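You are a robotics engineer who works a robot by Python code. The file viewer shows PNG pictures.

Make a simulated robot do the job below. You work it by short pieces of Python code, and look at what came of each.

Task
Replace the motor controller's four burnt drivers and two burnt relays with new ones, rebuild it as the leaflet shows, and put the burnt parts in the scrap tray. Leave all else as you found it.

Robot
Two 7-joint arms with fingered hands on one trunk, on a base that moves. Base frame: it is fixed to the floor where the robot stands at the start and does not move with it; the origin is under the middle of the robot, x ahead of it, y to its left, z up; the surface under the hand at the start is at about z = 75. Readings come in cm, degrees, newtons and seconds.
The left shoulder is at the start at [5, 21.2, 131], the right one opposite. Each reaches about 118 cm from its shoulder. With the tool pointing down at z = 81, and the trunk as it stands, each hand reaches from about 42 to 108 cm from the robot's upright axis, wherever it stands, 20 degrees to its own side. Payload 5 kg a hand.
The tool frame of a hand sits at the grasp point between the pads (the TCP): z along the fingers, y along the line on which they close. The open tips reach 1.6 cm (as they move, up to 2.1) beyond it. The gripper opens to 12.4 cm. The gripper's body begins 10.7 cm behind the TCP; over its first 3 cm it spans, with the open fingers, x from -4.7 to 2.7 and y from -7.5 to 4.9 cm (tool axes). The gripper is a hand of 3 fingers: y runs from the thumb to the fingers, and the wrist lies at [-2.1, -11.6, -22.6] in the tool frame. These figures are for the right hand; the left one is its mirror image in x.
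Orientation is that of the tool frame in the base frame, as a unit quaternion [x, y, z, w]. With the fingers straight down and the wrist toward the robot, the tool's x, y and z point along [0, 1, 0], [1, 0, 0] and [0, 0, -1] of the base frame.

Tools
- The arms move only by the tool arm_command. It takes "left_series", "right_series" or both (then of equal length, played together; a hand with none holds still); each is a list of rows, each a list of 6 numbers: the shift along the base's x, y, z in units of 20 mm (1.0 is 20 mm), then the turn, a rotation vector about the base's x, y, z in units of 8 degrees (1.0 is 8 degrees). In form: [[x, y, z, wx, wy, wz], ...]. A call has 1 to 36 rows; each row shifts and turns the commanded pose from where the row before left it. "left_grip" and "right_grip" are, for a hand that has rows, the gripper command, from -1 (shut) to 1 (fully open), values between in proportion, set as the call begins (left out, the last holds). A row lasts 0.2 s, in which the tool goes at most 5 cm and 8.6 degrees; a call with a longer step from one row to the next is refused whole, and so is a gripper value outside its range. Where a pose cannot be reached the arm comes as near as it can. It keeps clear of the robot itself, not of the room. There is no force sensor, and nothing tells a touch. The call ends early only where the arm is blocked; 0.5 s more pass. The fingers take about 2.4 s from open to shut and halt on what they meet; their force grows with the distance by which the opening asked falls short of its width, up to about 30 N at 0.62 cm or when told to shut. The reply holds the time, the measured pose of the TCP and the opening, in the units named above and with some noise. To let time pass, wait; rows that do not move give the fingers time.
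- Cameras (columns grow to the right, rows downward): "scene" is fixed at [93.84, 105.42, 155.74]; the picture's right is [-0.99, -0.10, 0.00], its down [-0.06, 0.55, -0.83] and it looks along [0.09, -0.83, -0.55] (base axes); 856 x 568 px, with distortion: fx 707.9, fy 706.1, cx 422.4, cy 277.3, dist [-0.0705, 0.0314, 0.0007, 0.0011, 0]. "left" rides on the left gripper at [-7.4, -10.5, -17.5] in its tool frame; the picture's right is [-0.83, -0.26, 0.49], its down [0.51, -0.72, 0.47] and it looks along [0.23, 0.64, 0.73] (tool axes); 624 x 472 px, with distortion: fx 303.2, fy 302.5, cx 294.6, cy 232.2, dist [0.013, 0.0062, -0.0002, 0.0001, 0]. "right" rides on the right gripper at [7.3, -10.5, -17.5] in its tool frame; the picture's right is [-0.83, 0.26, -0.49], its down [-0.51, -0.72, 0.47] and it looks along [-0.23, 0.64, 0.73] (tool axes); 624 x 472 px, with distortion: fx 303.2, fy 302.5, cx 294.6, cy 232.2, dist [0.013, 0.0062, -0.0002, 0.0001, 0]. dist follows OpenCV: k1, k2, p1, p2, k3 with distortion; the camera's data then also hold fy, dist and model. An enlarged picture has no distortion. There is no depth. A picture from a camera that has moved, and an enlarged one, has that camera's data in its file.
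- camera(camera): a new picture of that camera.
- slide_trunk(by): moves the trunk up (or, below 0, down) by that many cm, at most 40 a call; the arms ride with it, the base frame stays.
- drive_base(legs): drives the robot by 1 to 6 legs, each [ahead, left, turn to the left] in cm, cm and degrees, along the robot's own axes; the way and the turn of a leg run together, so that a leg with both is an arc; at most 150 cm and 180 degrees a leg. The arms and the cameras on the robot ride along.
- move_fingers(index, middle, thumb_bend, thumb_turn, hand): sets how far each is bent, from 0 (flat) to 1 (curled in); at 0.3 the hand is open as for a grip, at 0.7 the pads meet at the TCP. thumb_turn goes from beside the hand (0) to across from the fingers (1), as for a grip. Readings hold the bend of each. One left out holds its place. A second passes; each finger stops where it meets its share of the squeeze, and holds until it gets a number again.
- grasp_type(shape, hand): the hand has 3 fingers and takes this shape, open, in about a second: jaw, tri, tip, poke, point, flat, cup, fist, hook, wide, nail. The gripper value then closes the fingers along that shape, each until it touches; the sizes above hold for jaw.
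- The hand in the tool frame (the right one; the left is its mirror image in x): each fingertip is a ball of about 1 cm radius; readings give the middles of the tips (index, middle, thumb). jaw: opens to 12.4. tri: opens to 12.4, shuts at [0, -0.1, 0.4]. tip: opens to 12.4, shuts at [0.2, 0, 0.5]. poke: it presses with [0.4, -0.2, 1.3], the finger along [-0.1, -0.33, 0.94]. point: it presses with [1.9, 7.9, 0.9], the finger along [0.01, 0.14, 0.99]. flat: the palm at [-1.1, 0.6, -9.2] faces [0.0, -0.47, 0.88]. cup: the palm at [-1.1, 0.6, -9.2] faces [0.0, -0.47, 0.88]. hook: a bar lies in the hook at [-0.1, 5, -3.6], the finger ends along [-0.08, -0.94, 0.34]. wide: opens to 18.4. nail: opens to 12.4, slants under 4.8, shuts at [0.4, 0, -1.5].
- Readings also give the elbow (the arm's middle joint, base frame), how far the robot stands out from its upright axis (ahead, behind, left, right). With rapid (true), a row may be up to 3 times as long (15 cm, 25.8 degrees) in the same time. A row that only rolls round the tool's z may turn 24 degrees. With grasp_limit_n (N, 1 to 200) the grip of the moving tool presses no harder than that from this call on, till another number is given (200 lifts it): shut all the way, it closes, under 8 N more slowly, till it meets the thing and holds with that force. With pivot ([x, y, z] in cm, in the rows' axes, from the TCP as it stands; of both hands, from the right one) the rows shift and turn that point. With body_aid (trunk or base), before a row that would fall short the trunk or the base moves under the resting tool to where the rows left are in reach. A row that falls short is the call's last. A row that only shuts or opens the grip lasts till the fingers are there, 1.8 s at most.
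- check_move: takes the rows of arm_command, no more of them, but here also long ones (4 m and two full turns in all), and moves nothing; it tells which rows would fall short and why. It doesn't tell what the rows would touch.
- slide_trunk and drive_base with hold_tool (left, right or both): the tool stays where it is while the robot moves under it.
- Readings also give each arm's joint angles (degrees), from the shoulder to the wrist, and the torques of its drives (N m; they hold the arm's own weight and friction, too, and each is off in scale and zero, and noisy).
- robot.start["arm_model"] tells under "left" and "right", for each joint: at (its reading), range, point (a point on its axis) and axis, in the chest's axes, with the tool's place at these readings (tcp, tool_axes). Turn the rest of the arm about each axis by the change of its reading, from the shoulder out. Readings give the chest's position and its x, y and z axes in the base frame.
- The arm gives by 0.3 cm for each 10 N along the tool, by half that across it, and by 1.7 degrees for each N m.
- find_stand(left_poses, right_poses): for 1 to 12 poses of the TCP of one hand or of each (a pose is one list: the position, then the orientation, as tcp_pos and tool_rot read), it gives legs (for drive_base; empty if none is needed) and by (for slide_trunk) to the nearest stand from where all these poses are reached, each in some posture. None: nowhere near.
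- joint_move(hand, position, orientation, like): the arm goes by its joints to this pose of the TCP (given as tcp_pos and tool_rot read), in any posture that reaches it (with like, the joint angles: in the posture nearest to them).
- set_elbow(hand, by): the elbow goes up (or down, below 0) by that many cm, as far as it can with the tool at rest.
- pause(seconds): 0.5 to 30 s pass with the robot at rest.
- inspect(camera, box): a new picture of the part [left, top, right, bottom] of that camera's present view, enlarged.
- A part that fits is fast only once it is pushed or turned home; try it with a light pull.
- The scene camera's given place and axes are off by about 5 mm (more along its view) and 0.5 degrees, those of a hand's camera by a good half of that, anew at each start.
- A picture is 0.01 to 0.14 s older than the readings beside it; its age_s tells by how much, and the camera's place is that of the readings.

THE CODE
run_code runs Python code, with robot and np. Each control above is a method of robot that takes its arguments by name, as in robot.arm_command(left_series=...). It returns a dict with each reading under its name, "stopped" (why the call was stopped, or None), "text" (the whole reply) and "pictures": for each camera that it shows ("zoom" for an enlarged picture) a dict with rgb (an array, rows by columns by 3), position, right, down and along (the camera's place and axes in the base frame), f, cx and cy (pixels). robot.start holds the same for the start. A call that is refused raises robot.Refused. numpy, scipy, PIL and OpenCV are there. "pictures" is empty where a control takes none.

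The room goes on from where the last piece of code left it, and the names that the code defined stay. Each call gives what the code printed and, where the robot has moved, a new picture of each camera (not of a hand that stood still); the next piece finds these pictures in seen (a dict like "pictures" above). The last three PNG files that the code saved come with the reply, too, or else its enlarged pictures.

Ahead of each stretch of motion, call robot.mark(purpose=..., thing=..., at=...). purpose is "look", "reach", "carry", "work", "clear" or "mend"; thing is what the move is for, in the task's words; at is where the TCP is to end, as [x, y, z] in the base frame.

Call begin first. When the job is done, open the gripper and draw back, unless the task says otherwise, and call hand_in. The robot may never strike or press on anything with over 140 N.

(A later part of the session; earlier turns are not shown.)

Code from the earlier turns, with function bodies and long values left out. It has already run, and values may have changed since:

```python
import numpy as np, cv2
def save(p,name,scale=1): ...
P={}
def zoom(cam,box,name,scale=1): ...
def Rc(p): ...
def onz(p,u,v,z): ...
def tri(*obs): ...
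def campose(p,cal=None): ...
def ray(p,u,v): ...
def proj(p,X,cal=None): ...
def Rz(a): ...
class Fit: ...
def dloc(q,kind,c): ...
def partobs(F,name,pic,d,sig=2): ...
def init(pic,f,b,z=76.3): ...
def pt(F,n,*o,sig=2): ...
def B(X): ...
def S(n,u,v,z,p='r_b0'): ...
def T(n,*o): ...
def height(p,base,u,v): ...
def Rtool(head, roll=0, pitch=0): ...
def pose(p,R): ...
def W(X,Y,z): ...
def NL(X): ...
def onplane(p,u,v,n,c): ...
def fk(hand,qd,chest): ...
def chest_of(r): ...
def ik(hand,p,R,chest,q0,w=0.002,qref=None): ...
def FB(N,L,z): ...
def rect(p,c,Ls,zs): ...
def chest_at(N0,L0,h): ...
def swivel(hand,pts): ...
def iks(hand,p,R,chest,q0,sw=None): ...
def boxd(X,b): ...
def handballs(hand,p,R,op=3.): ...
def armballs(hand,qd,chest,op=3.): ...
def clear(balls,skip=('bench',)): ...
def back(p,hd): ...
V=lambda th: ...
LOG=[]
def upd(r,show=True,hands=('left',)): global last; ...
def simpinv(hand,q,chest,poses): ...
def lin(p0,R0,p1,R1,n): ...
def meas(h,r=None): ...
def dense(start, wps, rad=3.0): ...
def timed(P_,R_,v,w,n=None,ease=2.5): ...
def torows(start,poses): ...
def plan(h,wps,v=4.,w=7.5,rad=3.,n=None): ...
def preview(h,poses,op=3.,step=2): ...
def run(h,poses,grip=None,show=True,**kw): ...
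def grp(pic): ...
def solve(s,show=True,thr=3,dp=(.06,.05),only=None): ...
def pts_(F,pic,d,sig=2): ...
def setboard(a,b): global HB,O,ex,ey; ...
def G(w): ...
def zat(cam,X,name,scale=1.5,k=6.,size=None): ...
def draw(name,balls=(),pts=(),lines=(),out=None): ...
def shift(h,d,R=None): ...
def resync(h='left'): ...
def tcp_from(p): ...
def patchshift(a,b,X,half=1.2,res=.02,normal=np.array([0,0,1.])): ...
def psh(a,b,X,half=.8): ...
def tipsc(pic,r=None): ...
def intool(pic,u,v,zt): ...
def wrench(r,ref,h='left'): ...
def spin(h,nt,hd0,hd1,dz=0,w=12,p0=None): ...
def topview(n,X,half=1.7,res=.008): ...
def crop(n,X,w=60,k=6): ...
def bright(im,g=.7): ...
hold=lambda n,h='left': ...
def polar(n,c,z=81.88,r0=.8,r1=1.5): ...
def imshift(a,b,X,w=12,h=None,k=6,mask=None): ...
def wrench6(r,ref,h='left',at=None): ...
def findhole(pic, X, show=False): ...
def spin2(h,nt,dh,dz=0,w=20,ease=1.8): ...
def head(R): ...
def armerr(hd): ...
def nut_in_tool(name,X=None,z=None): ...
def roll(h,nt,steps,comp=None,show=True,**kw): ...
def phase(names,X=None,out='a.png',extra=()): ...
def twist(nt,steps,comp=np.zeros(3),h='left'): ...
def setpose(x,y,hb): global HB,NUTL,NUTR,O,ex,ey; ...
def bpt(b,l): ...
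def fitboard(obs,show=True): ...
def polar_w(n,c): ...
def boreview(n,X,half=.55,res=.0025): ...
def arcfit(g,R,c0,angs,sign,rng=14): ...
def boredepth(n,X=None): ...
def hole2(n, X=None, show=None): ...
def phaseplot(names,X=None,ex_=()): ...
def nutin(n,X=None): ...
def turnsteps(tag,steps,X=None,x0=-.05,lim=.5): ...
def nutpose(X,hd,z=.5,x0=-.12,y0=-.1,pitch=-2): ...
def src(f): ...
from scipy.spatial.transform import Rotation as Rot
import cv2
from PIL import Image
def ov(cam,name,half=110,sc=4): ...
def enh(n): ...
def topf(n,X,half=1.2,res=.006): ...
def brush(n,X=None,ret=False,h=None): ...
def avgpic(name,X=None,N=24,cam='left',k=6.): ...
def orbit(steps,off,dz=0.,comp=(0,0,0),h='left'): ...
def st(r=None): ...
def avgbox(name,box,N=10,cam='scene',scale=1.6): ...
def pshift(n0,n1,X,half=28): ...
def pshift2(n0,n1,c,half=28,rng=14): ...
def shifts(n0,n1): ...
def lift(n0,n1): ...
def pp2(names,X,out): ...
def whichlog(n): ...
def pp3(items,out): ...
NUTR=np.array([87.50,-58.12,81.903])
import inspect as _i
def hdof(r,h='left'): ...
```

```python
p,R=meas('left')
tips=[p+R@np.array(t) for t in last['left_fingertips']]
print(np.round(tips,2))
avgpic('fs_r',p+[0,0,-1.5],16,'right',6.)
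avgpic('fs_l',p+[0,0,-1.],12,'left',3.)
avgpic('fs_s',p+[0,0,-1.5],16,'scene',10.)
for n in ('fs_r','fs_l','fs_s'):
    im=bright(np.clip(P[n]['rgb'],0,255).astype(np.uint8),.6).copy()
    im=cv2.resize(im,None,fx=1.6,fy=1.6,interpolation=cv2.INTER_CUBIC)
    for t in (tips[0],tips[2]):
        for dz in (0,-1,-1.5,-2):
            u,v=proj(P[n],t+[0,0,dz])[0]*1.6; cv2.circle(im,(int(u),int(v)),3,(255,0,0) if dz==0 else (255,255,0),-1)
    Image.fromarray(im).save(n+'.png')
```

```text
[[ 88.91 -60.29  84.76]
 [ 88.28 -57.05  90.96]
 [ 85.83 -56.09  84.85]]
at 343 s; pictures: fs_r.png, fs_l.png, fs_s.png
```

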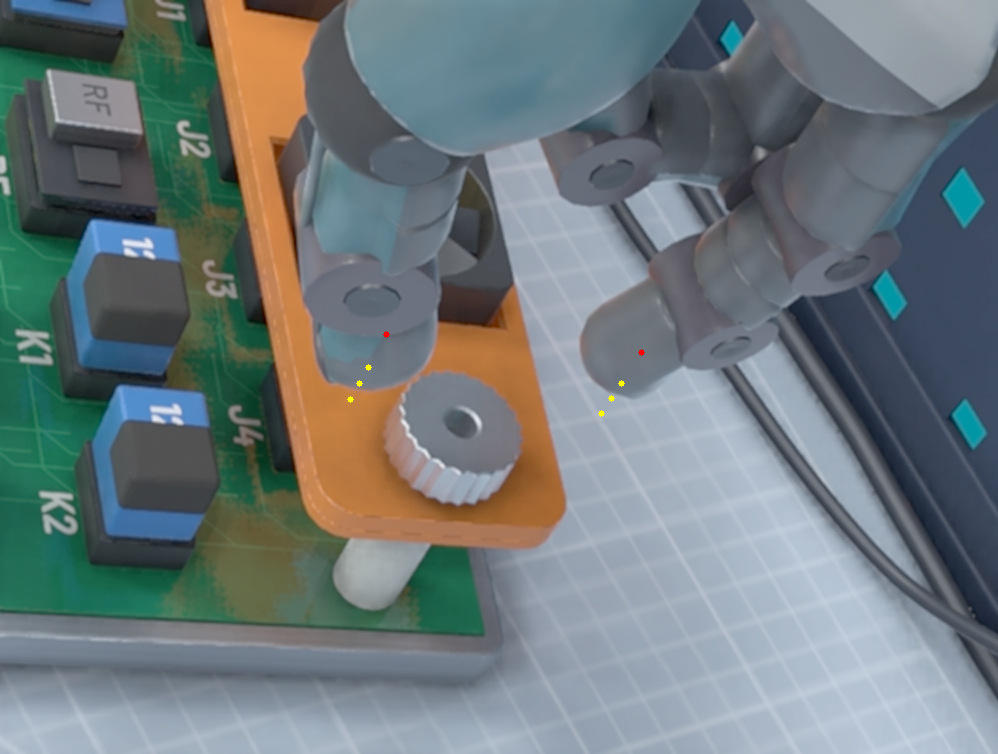

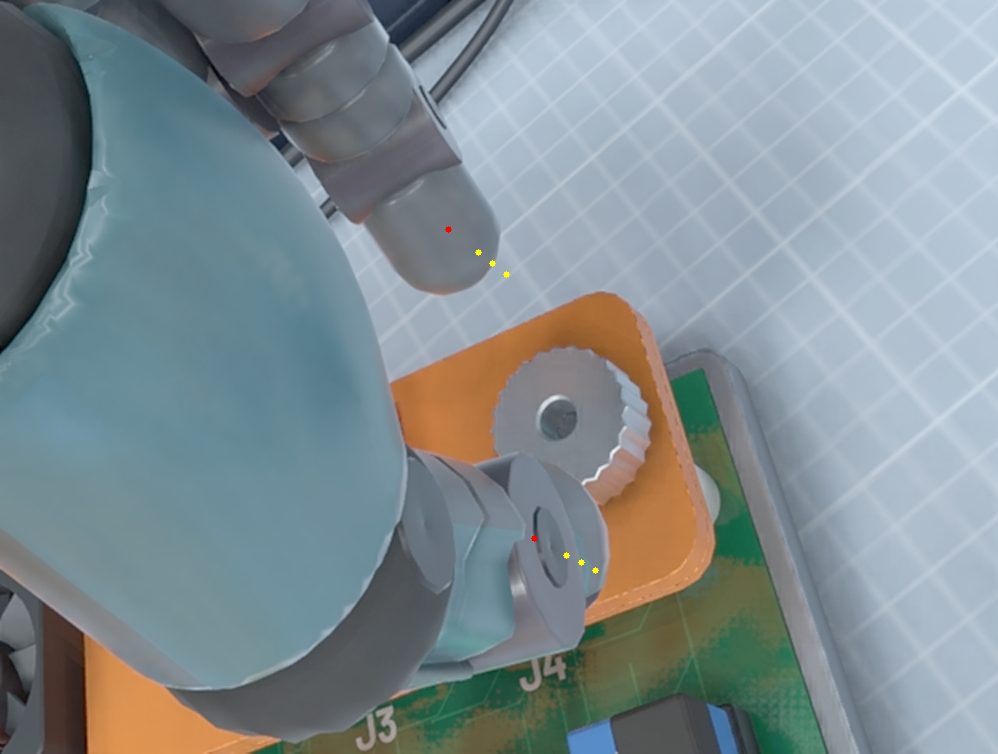

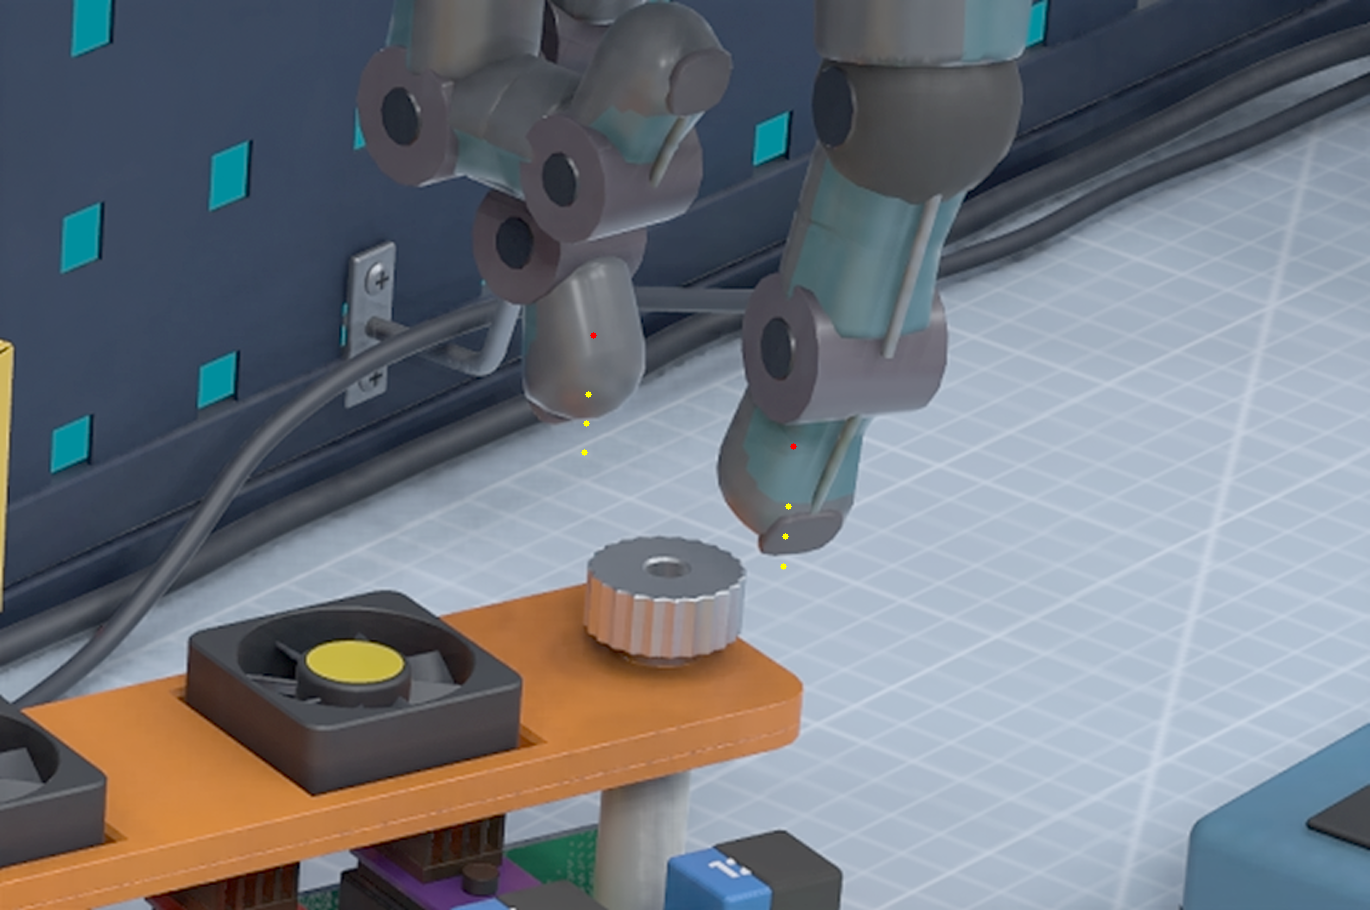

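```python
out=[]
for k,v in P.items():
    c=v.get('cam','?')
    if c=='left':
        try:
            p,R=tcp_from(k); out.append('%s(%.0f,%.1f)'%(k,np.degrees(np.arctan2(R[1,1],R[0,1])),p[2]))
        except Exception as e: out.append(k+'(?)')
    else: out.append(k+'['+c[0]+']')
print(' '.join(out))
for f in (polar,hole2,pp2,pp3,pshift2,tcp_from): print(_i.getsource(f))
```

```text
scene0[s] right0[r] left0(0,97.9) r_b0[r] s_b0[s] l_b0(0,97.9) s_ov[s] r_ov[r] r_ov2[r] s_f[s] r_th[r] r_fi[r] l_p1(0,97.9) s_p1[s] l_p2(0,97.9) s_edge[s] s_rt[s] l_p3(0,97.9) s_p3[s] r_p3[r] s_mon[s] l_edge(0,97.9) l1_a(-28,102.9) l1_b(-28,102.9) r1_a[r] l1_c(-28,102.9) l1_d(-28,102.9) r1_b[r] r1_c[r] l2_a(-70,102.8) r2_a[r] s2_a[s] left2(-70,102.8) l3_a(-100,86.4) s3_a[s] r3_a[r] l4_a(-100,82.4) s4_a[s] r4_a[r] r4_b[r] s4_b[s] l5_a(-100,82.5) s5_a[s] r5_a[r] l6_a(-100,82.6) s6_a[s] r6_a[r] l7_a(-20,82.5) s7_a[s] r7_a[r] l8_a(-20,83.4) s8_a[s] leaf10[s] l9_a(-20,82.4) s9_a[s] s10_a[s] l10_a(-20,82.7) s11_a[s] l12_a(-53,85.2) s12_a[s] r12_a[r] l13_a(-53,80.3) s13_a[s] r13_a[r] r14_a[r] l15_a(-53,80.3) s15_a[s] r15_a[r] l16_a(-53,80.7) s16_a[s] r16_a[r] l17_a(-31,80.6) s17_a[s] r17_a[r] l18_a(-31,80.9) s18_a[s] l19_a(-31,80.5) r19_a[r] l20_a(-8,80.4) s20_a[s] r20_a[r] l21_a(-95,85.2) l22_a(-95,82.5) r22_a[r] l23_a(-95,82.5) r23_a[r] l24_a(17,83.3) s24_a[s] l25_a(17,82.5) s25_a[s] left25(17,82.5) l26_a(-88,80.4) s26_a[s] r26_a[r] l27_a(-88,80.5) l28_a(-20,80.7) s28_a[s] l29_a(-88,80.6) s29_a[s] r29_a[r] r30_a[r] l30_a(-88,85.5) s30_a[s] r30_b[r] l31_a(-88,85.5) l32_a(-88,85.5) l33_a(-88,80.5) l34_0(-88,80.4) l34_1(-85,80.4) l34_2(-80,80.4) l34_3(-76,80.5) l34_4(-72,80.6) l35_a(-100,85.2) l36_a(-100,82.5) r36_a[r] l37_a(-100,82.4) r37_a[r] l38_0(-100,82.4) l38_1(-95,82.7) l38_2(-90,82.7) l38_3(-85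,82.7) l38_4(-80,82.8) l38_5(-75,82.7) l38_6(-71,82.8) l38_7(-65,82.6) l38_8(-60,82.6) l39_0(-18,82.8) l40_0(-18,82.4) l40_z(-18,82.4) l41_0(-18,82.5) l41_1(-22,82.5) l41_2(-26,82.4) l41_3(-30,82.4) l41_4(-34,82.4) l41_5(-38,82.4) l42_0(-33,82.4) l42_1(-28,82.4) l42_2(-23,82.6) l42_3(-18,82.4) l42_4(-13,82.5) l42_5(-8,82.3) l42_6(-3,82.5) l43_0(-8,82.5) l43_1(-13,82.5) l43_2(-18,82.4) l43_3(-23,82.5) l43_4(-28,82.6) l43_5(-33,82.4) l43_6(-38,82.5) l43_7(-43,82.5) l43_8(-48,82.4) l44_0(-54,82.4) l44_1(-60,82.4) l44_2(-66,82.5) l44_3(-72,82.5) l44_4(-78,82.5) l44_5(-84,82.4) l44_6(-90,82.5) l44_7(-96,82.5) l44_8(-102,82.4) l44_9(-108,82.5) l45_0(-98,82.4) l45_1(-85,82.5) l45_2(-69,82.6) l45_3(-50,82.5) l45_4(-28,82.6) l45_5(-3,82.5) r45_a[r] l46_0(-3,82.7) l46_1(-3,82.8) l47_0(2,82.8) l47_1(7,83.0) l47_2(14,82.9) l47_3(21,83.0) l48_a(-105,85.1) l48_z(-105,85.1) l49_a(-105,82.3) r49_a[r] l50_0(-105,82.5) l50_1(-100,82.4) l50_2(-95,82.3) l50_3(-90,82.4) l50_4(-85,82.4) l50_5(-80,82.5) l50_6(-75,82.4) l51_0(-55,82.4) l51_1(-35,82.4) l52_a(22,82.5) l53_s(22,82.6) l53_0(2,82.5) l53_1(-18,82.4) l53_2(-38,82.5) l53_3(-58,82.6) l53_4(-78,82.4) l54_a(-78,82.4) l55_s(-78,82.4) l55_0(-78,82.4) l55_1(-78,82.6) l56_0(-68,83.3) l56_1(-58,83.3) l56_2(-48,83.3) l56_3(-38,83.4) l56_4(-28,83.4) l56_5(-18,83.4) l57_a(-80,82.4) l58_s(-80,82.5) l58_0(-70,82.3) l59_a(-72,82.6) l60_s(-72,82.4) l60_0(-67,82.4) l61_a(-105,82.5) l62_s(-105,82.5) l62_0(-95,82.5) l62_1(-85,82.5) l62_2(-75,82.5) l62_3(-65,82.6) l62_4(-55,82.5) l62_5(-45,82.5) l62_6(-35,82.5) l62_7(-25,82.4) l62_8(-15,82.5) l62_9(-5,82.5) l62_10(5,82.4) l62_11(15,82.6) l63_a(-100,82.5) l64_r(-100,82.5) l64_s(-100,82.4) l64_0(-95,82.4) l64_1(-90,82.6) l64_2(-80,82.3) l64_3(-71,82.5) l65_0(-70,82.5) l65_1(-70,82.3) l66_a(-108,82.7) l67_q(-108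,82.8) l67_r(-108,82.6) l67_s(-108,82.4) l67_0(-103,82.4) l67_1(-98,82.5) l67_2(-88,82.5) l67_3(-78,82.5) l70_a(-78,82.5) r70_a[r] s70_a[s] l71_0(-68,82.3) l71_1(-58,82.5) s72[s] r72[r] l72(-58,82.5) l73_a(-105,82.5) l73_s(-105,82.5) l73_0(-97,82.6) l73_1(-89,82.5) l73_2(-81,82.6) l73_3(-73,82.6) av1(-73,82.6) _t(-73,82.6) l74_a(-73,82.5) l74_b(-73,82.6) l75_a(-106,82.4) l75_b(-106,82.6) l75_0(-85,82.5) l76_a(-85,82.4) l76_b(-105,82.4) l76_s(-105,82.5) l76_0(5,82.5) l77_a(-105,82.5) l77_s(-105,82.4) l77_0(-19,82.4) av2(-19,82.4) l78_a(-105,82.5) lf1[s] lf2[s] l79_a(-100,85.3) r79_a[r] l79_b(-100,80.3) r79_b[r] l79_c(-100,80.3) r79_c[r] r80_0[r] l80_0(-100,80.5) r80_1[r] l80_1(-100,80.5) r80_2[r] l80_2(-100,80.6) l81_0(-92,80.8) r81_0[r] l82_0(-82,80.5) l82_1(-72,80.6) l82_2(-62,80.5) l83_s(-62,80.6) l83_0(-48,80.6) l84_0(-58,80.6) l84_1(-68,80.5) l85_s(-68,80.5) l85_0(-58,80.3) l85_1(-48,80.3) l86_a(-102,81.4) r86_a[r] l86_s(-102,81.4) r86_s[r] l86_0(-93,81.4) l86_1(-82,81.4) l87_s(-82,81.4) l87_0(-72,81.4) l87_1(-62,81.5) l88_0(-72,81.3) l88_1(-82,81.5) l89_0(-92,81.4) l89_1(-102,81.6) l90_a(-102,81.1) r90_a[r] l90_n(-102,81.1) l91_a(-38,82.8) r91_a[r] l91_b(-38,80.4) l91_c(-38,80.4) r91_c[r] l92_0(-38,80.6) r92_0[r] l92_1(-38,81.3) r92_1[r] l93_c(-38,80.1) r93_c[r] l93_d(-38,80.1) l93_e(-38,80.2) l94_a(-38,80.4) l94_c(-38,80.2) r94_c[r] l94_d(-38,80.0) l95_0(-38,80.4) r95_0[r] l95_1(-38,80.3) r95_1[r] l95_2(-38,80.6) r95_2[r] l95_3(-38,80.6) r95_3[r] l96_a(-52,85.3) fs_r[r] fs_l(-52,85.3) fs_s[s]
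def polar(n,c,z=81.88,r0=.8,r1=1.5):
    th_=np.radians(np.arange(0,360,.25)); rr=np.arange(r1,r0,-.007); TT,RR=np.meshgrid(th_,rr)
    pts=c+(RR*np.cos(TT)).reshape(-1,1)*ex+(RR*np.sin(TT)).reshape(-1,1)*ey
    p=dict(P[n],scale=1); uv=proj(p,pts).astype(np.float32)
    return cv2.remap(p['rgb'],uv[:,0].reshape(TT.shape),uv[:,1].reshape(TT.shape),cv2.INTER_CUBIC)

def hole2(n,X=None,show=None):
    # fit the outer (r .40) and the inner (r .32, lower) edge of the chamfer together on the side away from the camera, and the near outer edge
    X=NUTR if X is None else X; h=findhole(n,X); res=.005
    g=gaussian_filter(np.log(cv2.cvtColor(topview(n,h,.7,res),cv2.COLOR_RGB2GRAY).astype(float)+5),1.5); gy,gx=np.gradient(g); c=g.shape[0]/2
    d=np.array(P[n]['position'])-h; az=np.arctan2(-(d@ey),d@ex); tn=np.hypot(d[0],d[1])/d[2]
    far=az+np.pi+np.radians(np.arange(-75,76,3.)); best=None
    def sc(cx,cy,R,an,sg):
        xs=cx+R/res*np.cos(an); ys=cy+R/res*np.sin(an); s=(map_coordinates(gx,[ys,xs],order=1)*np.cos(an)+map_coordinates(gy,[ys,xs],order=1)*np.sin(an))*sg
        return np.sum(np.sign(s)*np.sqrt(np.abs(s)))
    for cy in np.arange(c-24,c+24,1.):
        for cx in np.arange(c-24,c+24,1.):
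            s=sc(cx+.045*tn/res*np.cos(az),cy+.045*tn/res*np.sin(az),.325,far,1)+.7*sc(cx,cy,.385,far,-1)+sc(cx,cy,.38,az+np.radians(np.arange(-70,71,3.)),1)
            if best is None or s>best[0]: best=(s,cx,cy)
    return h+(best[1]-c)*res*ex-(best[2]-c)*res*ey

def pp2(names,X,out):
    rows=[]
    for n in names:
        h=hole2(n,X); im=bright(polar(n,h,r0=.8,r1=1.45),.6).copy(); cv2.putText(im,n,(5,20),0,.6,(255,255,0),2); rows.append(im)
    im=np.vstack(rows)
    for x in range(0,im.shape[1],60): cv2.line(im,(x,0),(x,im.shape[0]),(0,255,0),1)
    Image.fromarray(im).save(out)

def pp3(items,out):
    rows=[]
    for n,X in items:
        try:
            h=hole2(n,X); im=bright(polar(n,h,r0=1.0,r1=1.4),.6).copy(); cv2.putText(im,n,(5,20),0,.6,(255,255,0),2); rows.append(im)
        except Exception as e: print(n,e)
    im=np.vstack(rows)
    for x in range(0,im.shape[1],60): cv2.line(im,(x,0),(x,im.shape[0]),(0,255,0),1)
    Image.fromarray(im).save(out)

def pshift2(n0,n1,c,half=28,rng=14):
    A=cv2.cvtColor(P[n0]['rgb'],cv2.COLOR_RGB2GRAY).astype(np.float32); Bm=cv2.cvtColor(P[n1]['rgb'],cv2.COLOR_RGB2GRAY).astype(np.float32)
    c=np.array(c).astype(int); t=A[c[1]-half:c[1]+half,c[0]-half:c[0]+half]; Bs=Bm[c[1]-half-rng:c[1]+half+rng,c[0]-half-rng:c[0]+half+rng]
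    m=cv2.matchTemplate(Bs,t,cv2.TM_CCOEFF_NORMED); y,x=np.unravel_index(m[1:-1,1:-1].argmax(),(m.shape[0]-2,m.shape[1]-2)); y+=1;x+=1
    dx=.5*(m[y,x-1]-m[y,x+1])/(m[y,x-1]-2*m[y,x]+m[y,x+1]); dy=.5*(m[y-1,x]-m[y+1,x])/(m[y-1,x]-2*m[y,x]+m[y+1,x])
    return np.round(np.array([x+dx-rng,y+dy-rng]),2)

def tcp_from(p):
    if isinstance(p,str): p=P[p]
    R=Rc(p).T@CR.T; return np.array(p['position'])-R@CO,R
at 343 s; pictures: none, as the robot has not moved
```

```python
Xold=np.array([89.0,-58.3,81.9]); Xmid=np.array([87.65,-58.05,81.9])
def rows_of(names,X):
    rows=[]
    for n in names:
        try:
            h=hole2(n,X); im=bright(polar(n,h,r0=1.05,r1=1.4),.6).copy(); p,R=tcp_from(n)
            cv2.putText(im,'%s %.0f'%(n,np.degrees(np.arctan2(R[1,1],R[0,1]))),(5,20),0,.6,(255,255,0),2); rows.append(im)
        except Exception as e: print(n,e)
    im=np.vstack(rows).copy()
    for x in range(0,im.shape[1],60): cv2.line(im,(x,0),(x,im.shape[0]),(0,255,0),1)
    return im
A=['l48_a','l49_a']+['l50_%d'%i for i in range(7)]+['l51_0','l51_1','l52_a','l53_s']+['l53_%d'%i for i in range(5)]+['l54_a','l55_s']
Image.fromarray(rows_of(A,Xmid)).save('a.png')
A=['l41_%d'%i for i in range(6)]+['l42_%d'%i for i in range(7)]+['l43_%d'%i for i in range(9)]
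Image.fromarray(rows_of(A,Xmid)).save('b.png')
A=['l44_%d'%i for i in range(10)]+['l45_%d'%i for i in range(6)]+['l46_0','l46_1']+['l47_%d'%i for i in range(4)]
Image.fromarray(rows_of(A,Xmid)).save('c.png')
```

```text
at 343 s; pictures: a.png, b.png, c.png
```

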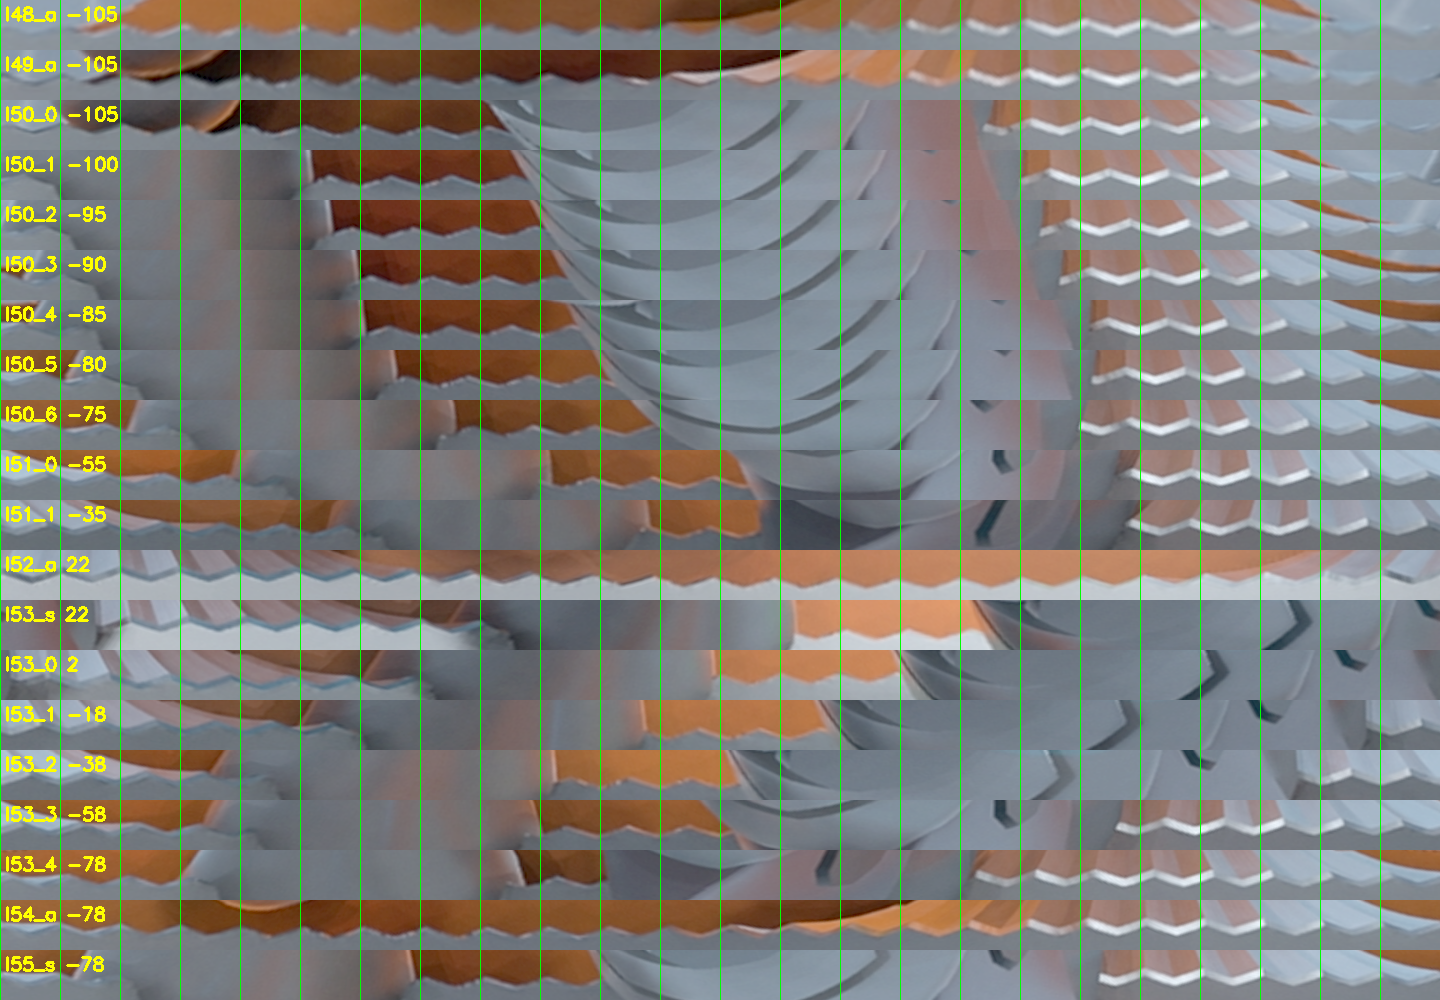

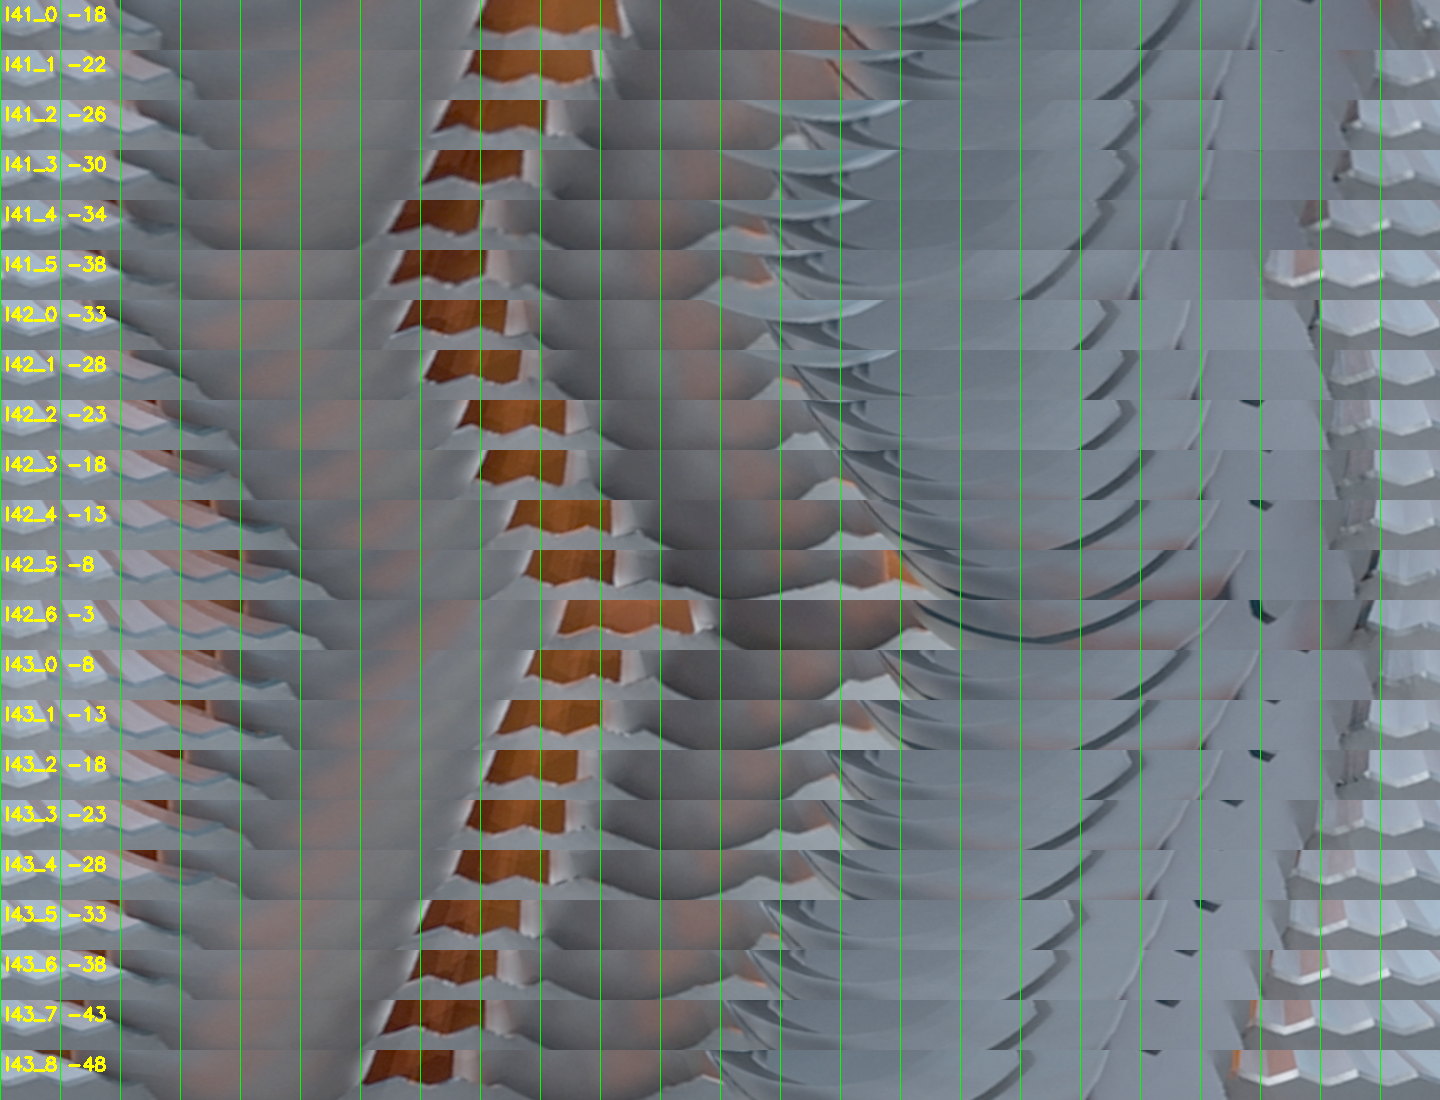

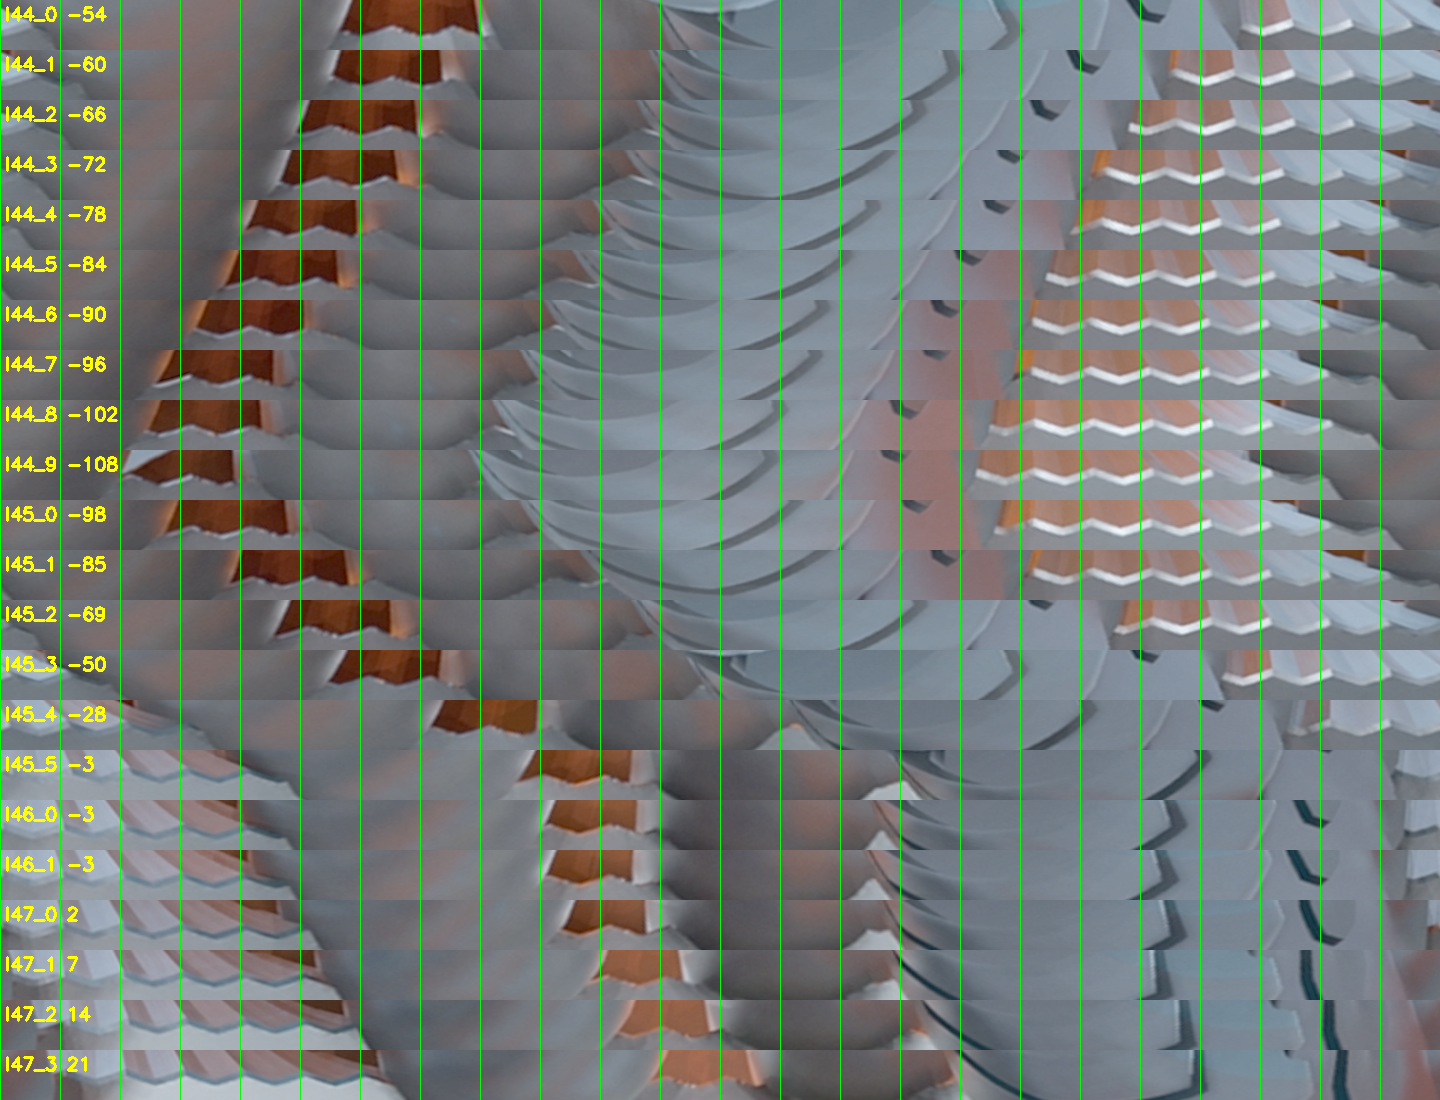

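```python
A=['l55_s','l55_0','l55_1']+['l56_%d'%i for i in (0,2,5)]+['l57_a','l58_s','l58_0','l59_a','l60_s','l60_0']
Image.fromarray(rows_of(A,Xmid)).save('a.png')
A=['l61_a','l62_s']+['l62_%d'%i for i in range(12)]+['l63_a','l64_r','l64_s']+['l64_%d'%i for i in range(4)]+['l65_0','l65_1']
Image.fromarray(rows_of(A,Xmid)).save('b.png')
A=['l66_a','l67_q','l67_r','l67_s']+['l67_%d'%i for i in range(4)]+['l71_0','l71_1','l73_a','l73_s']+['l73_%d'%i for i in range(4)]+['l74_b','l75_a','l75_b','l75_0','l76_b','l76_s','l76_0','l77_a','l77_s','l77_0','l78_a']
Image.fromarray(rows_of(A,NUTR)).save('c.png')
```

```text
at 343 s; pictures: a.png, b.png, c.png
```

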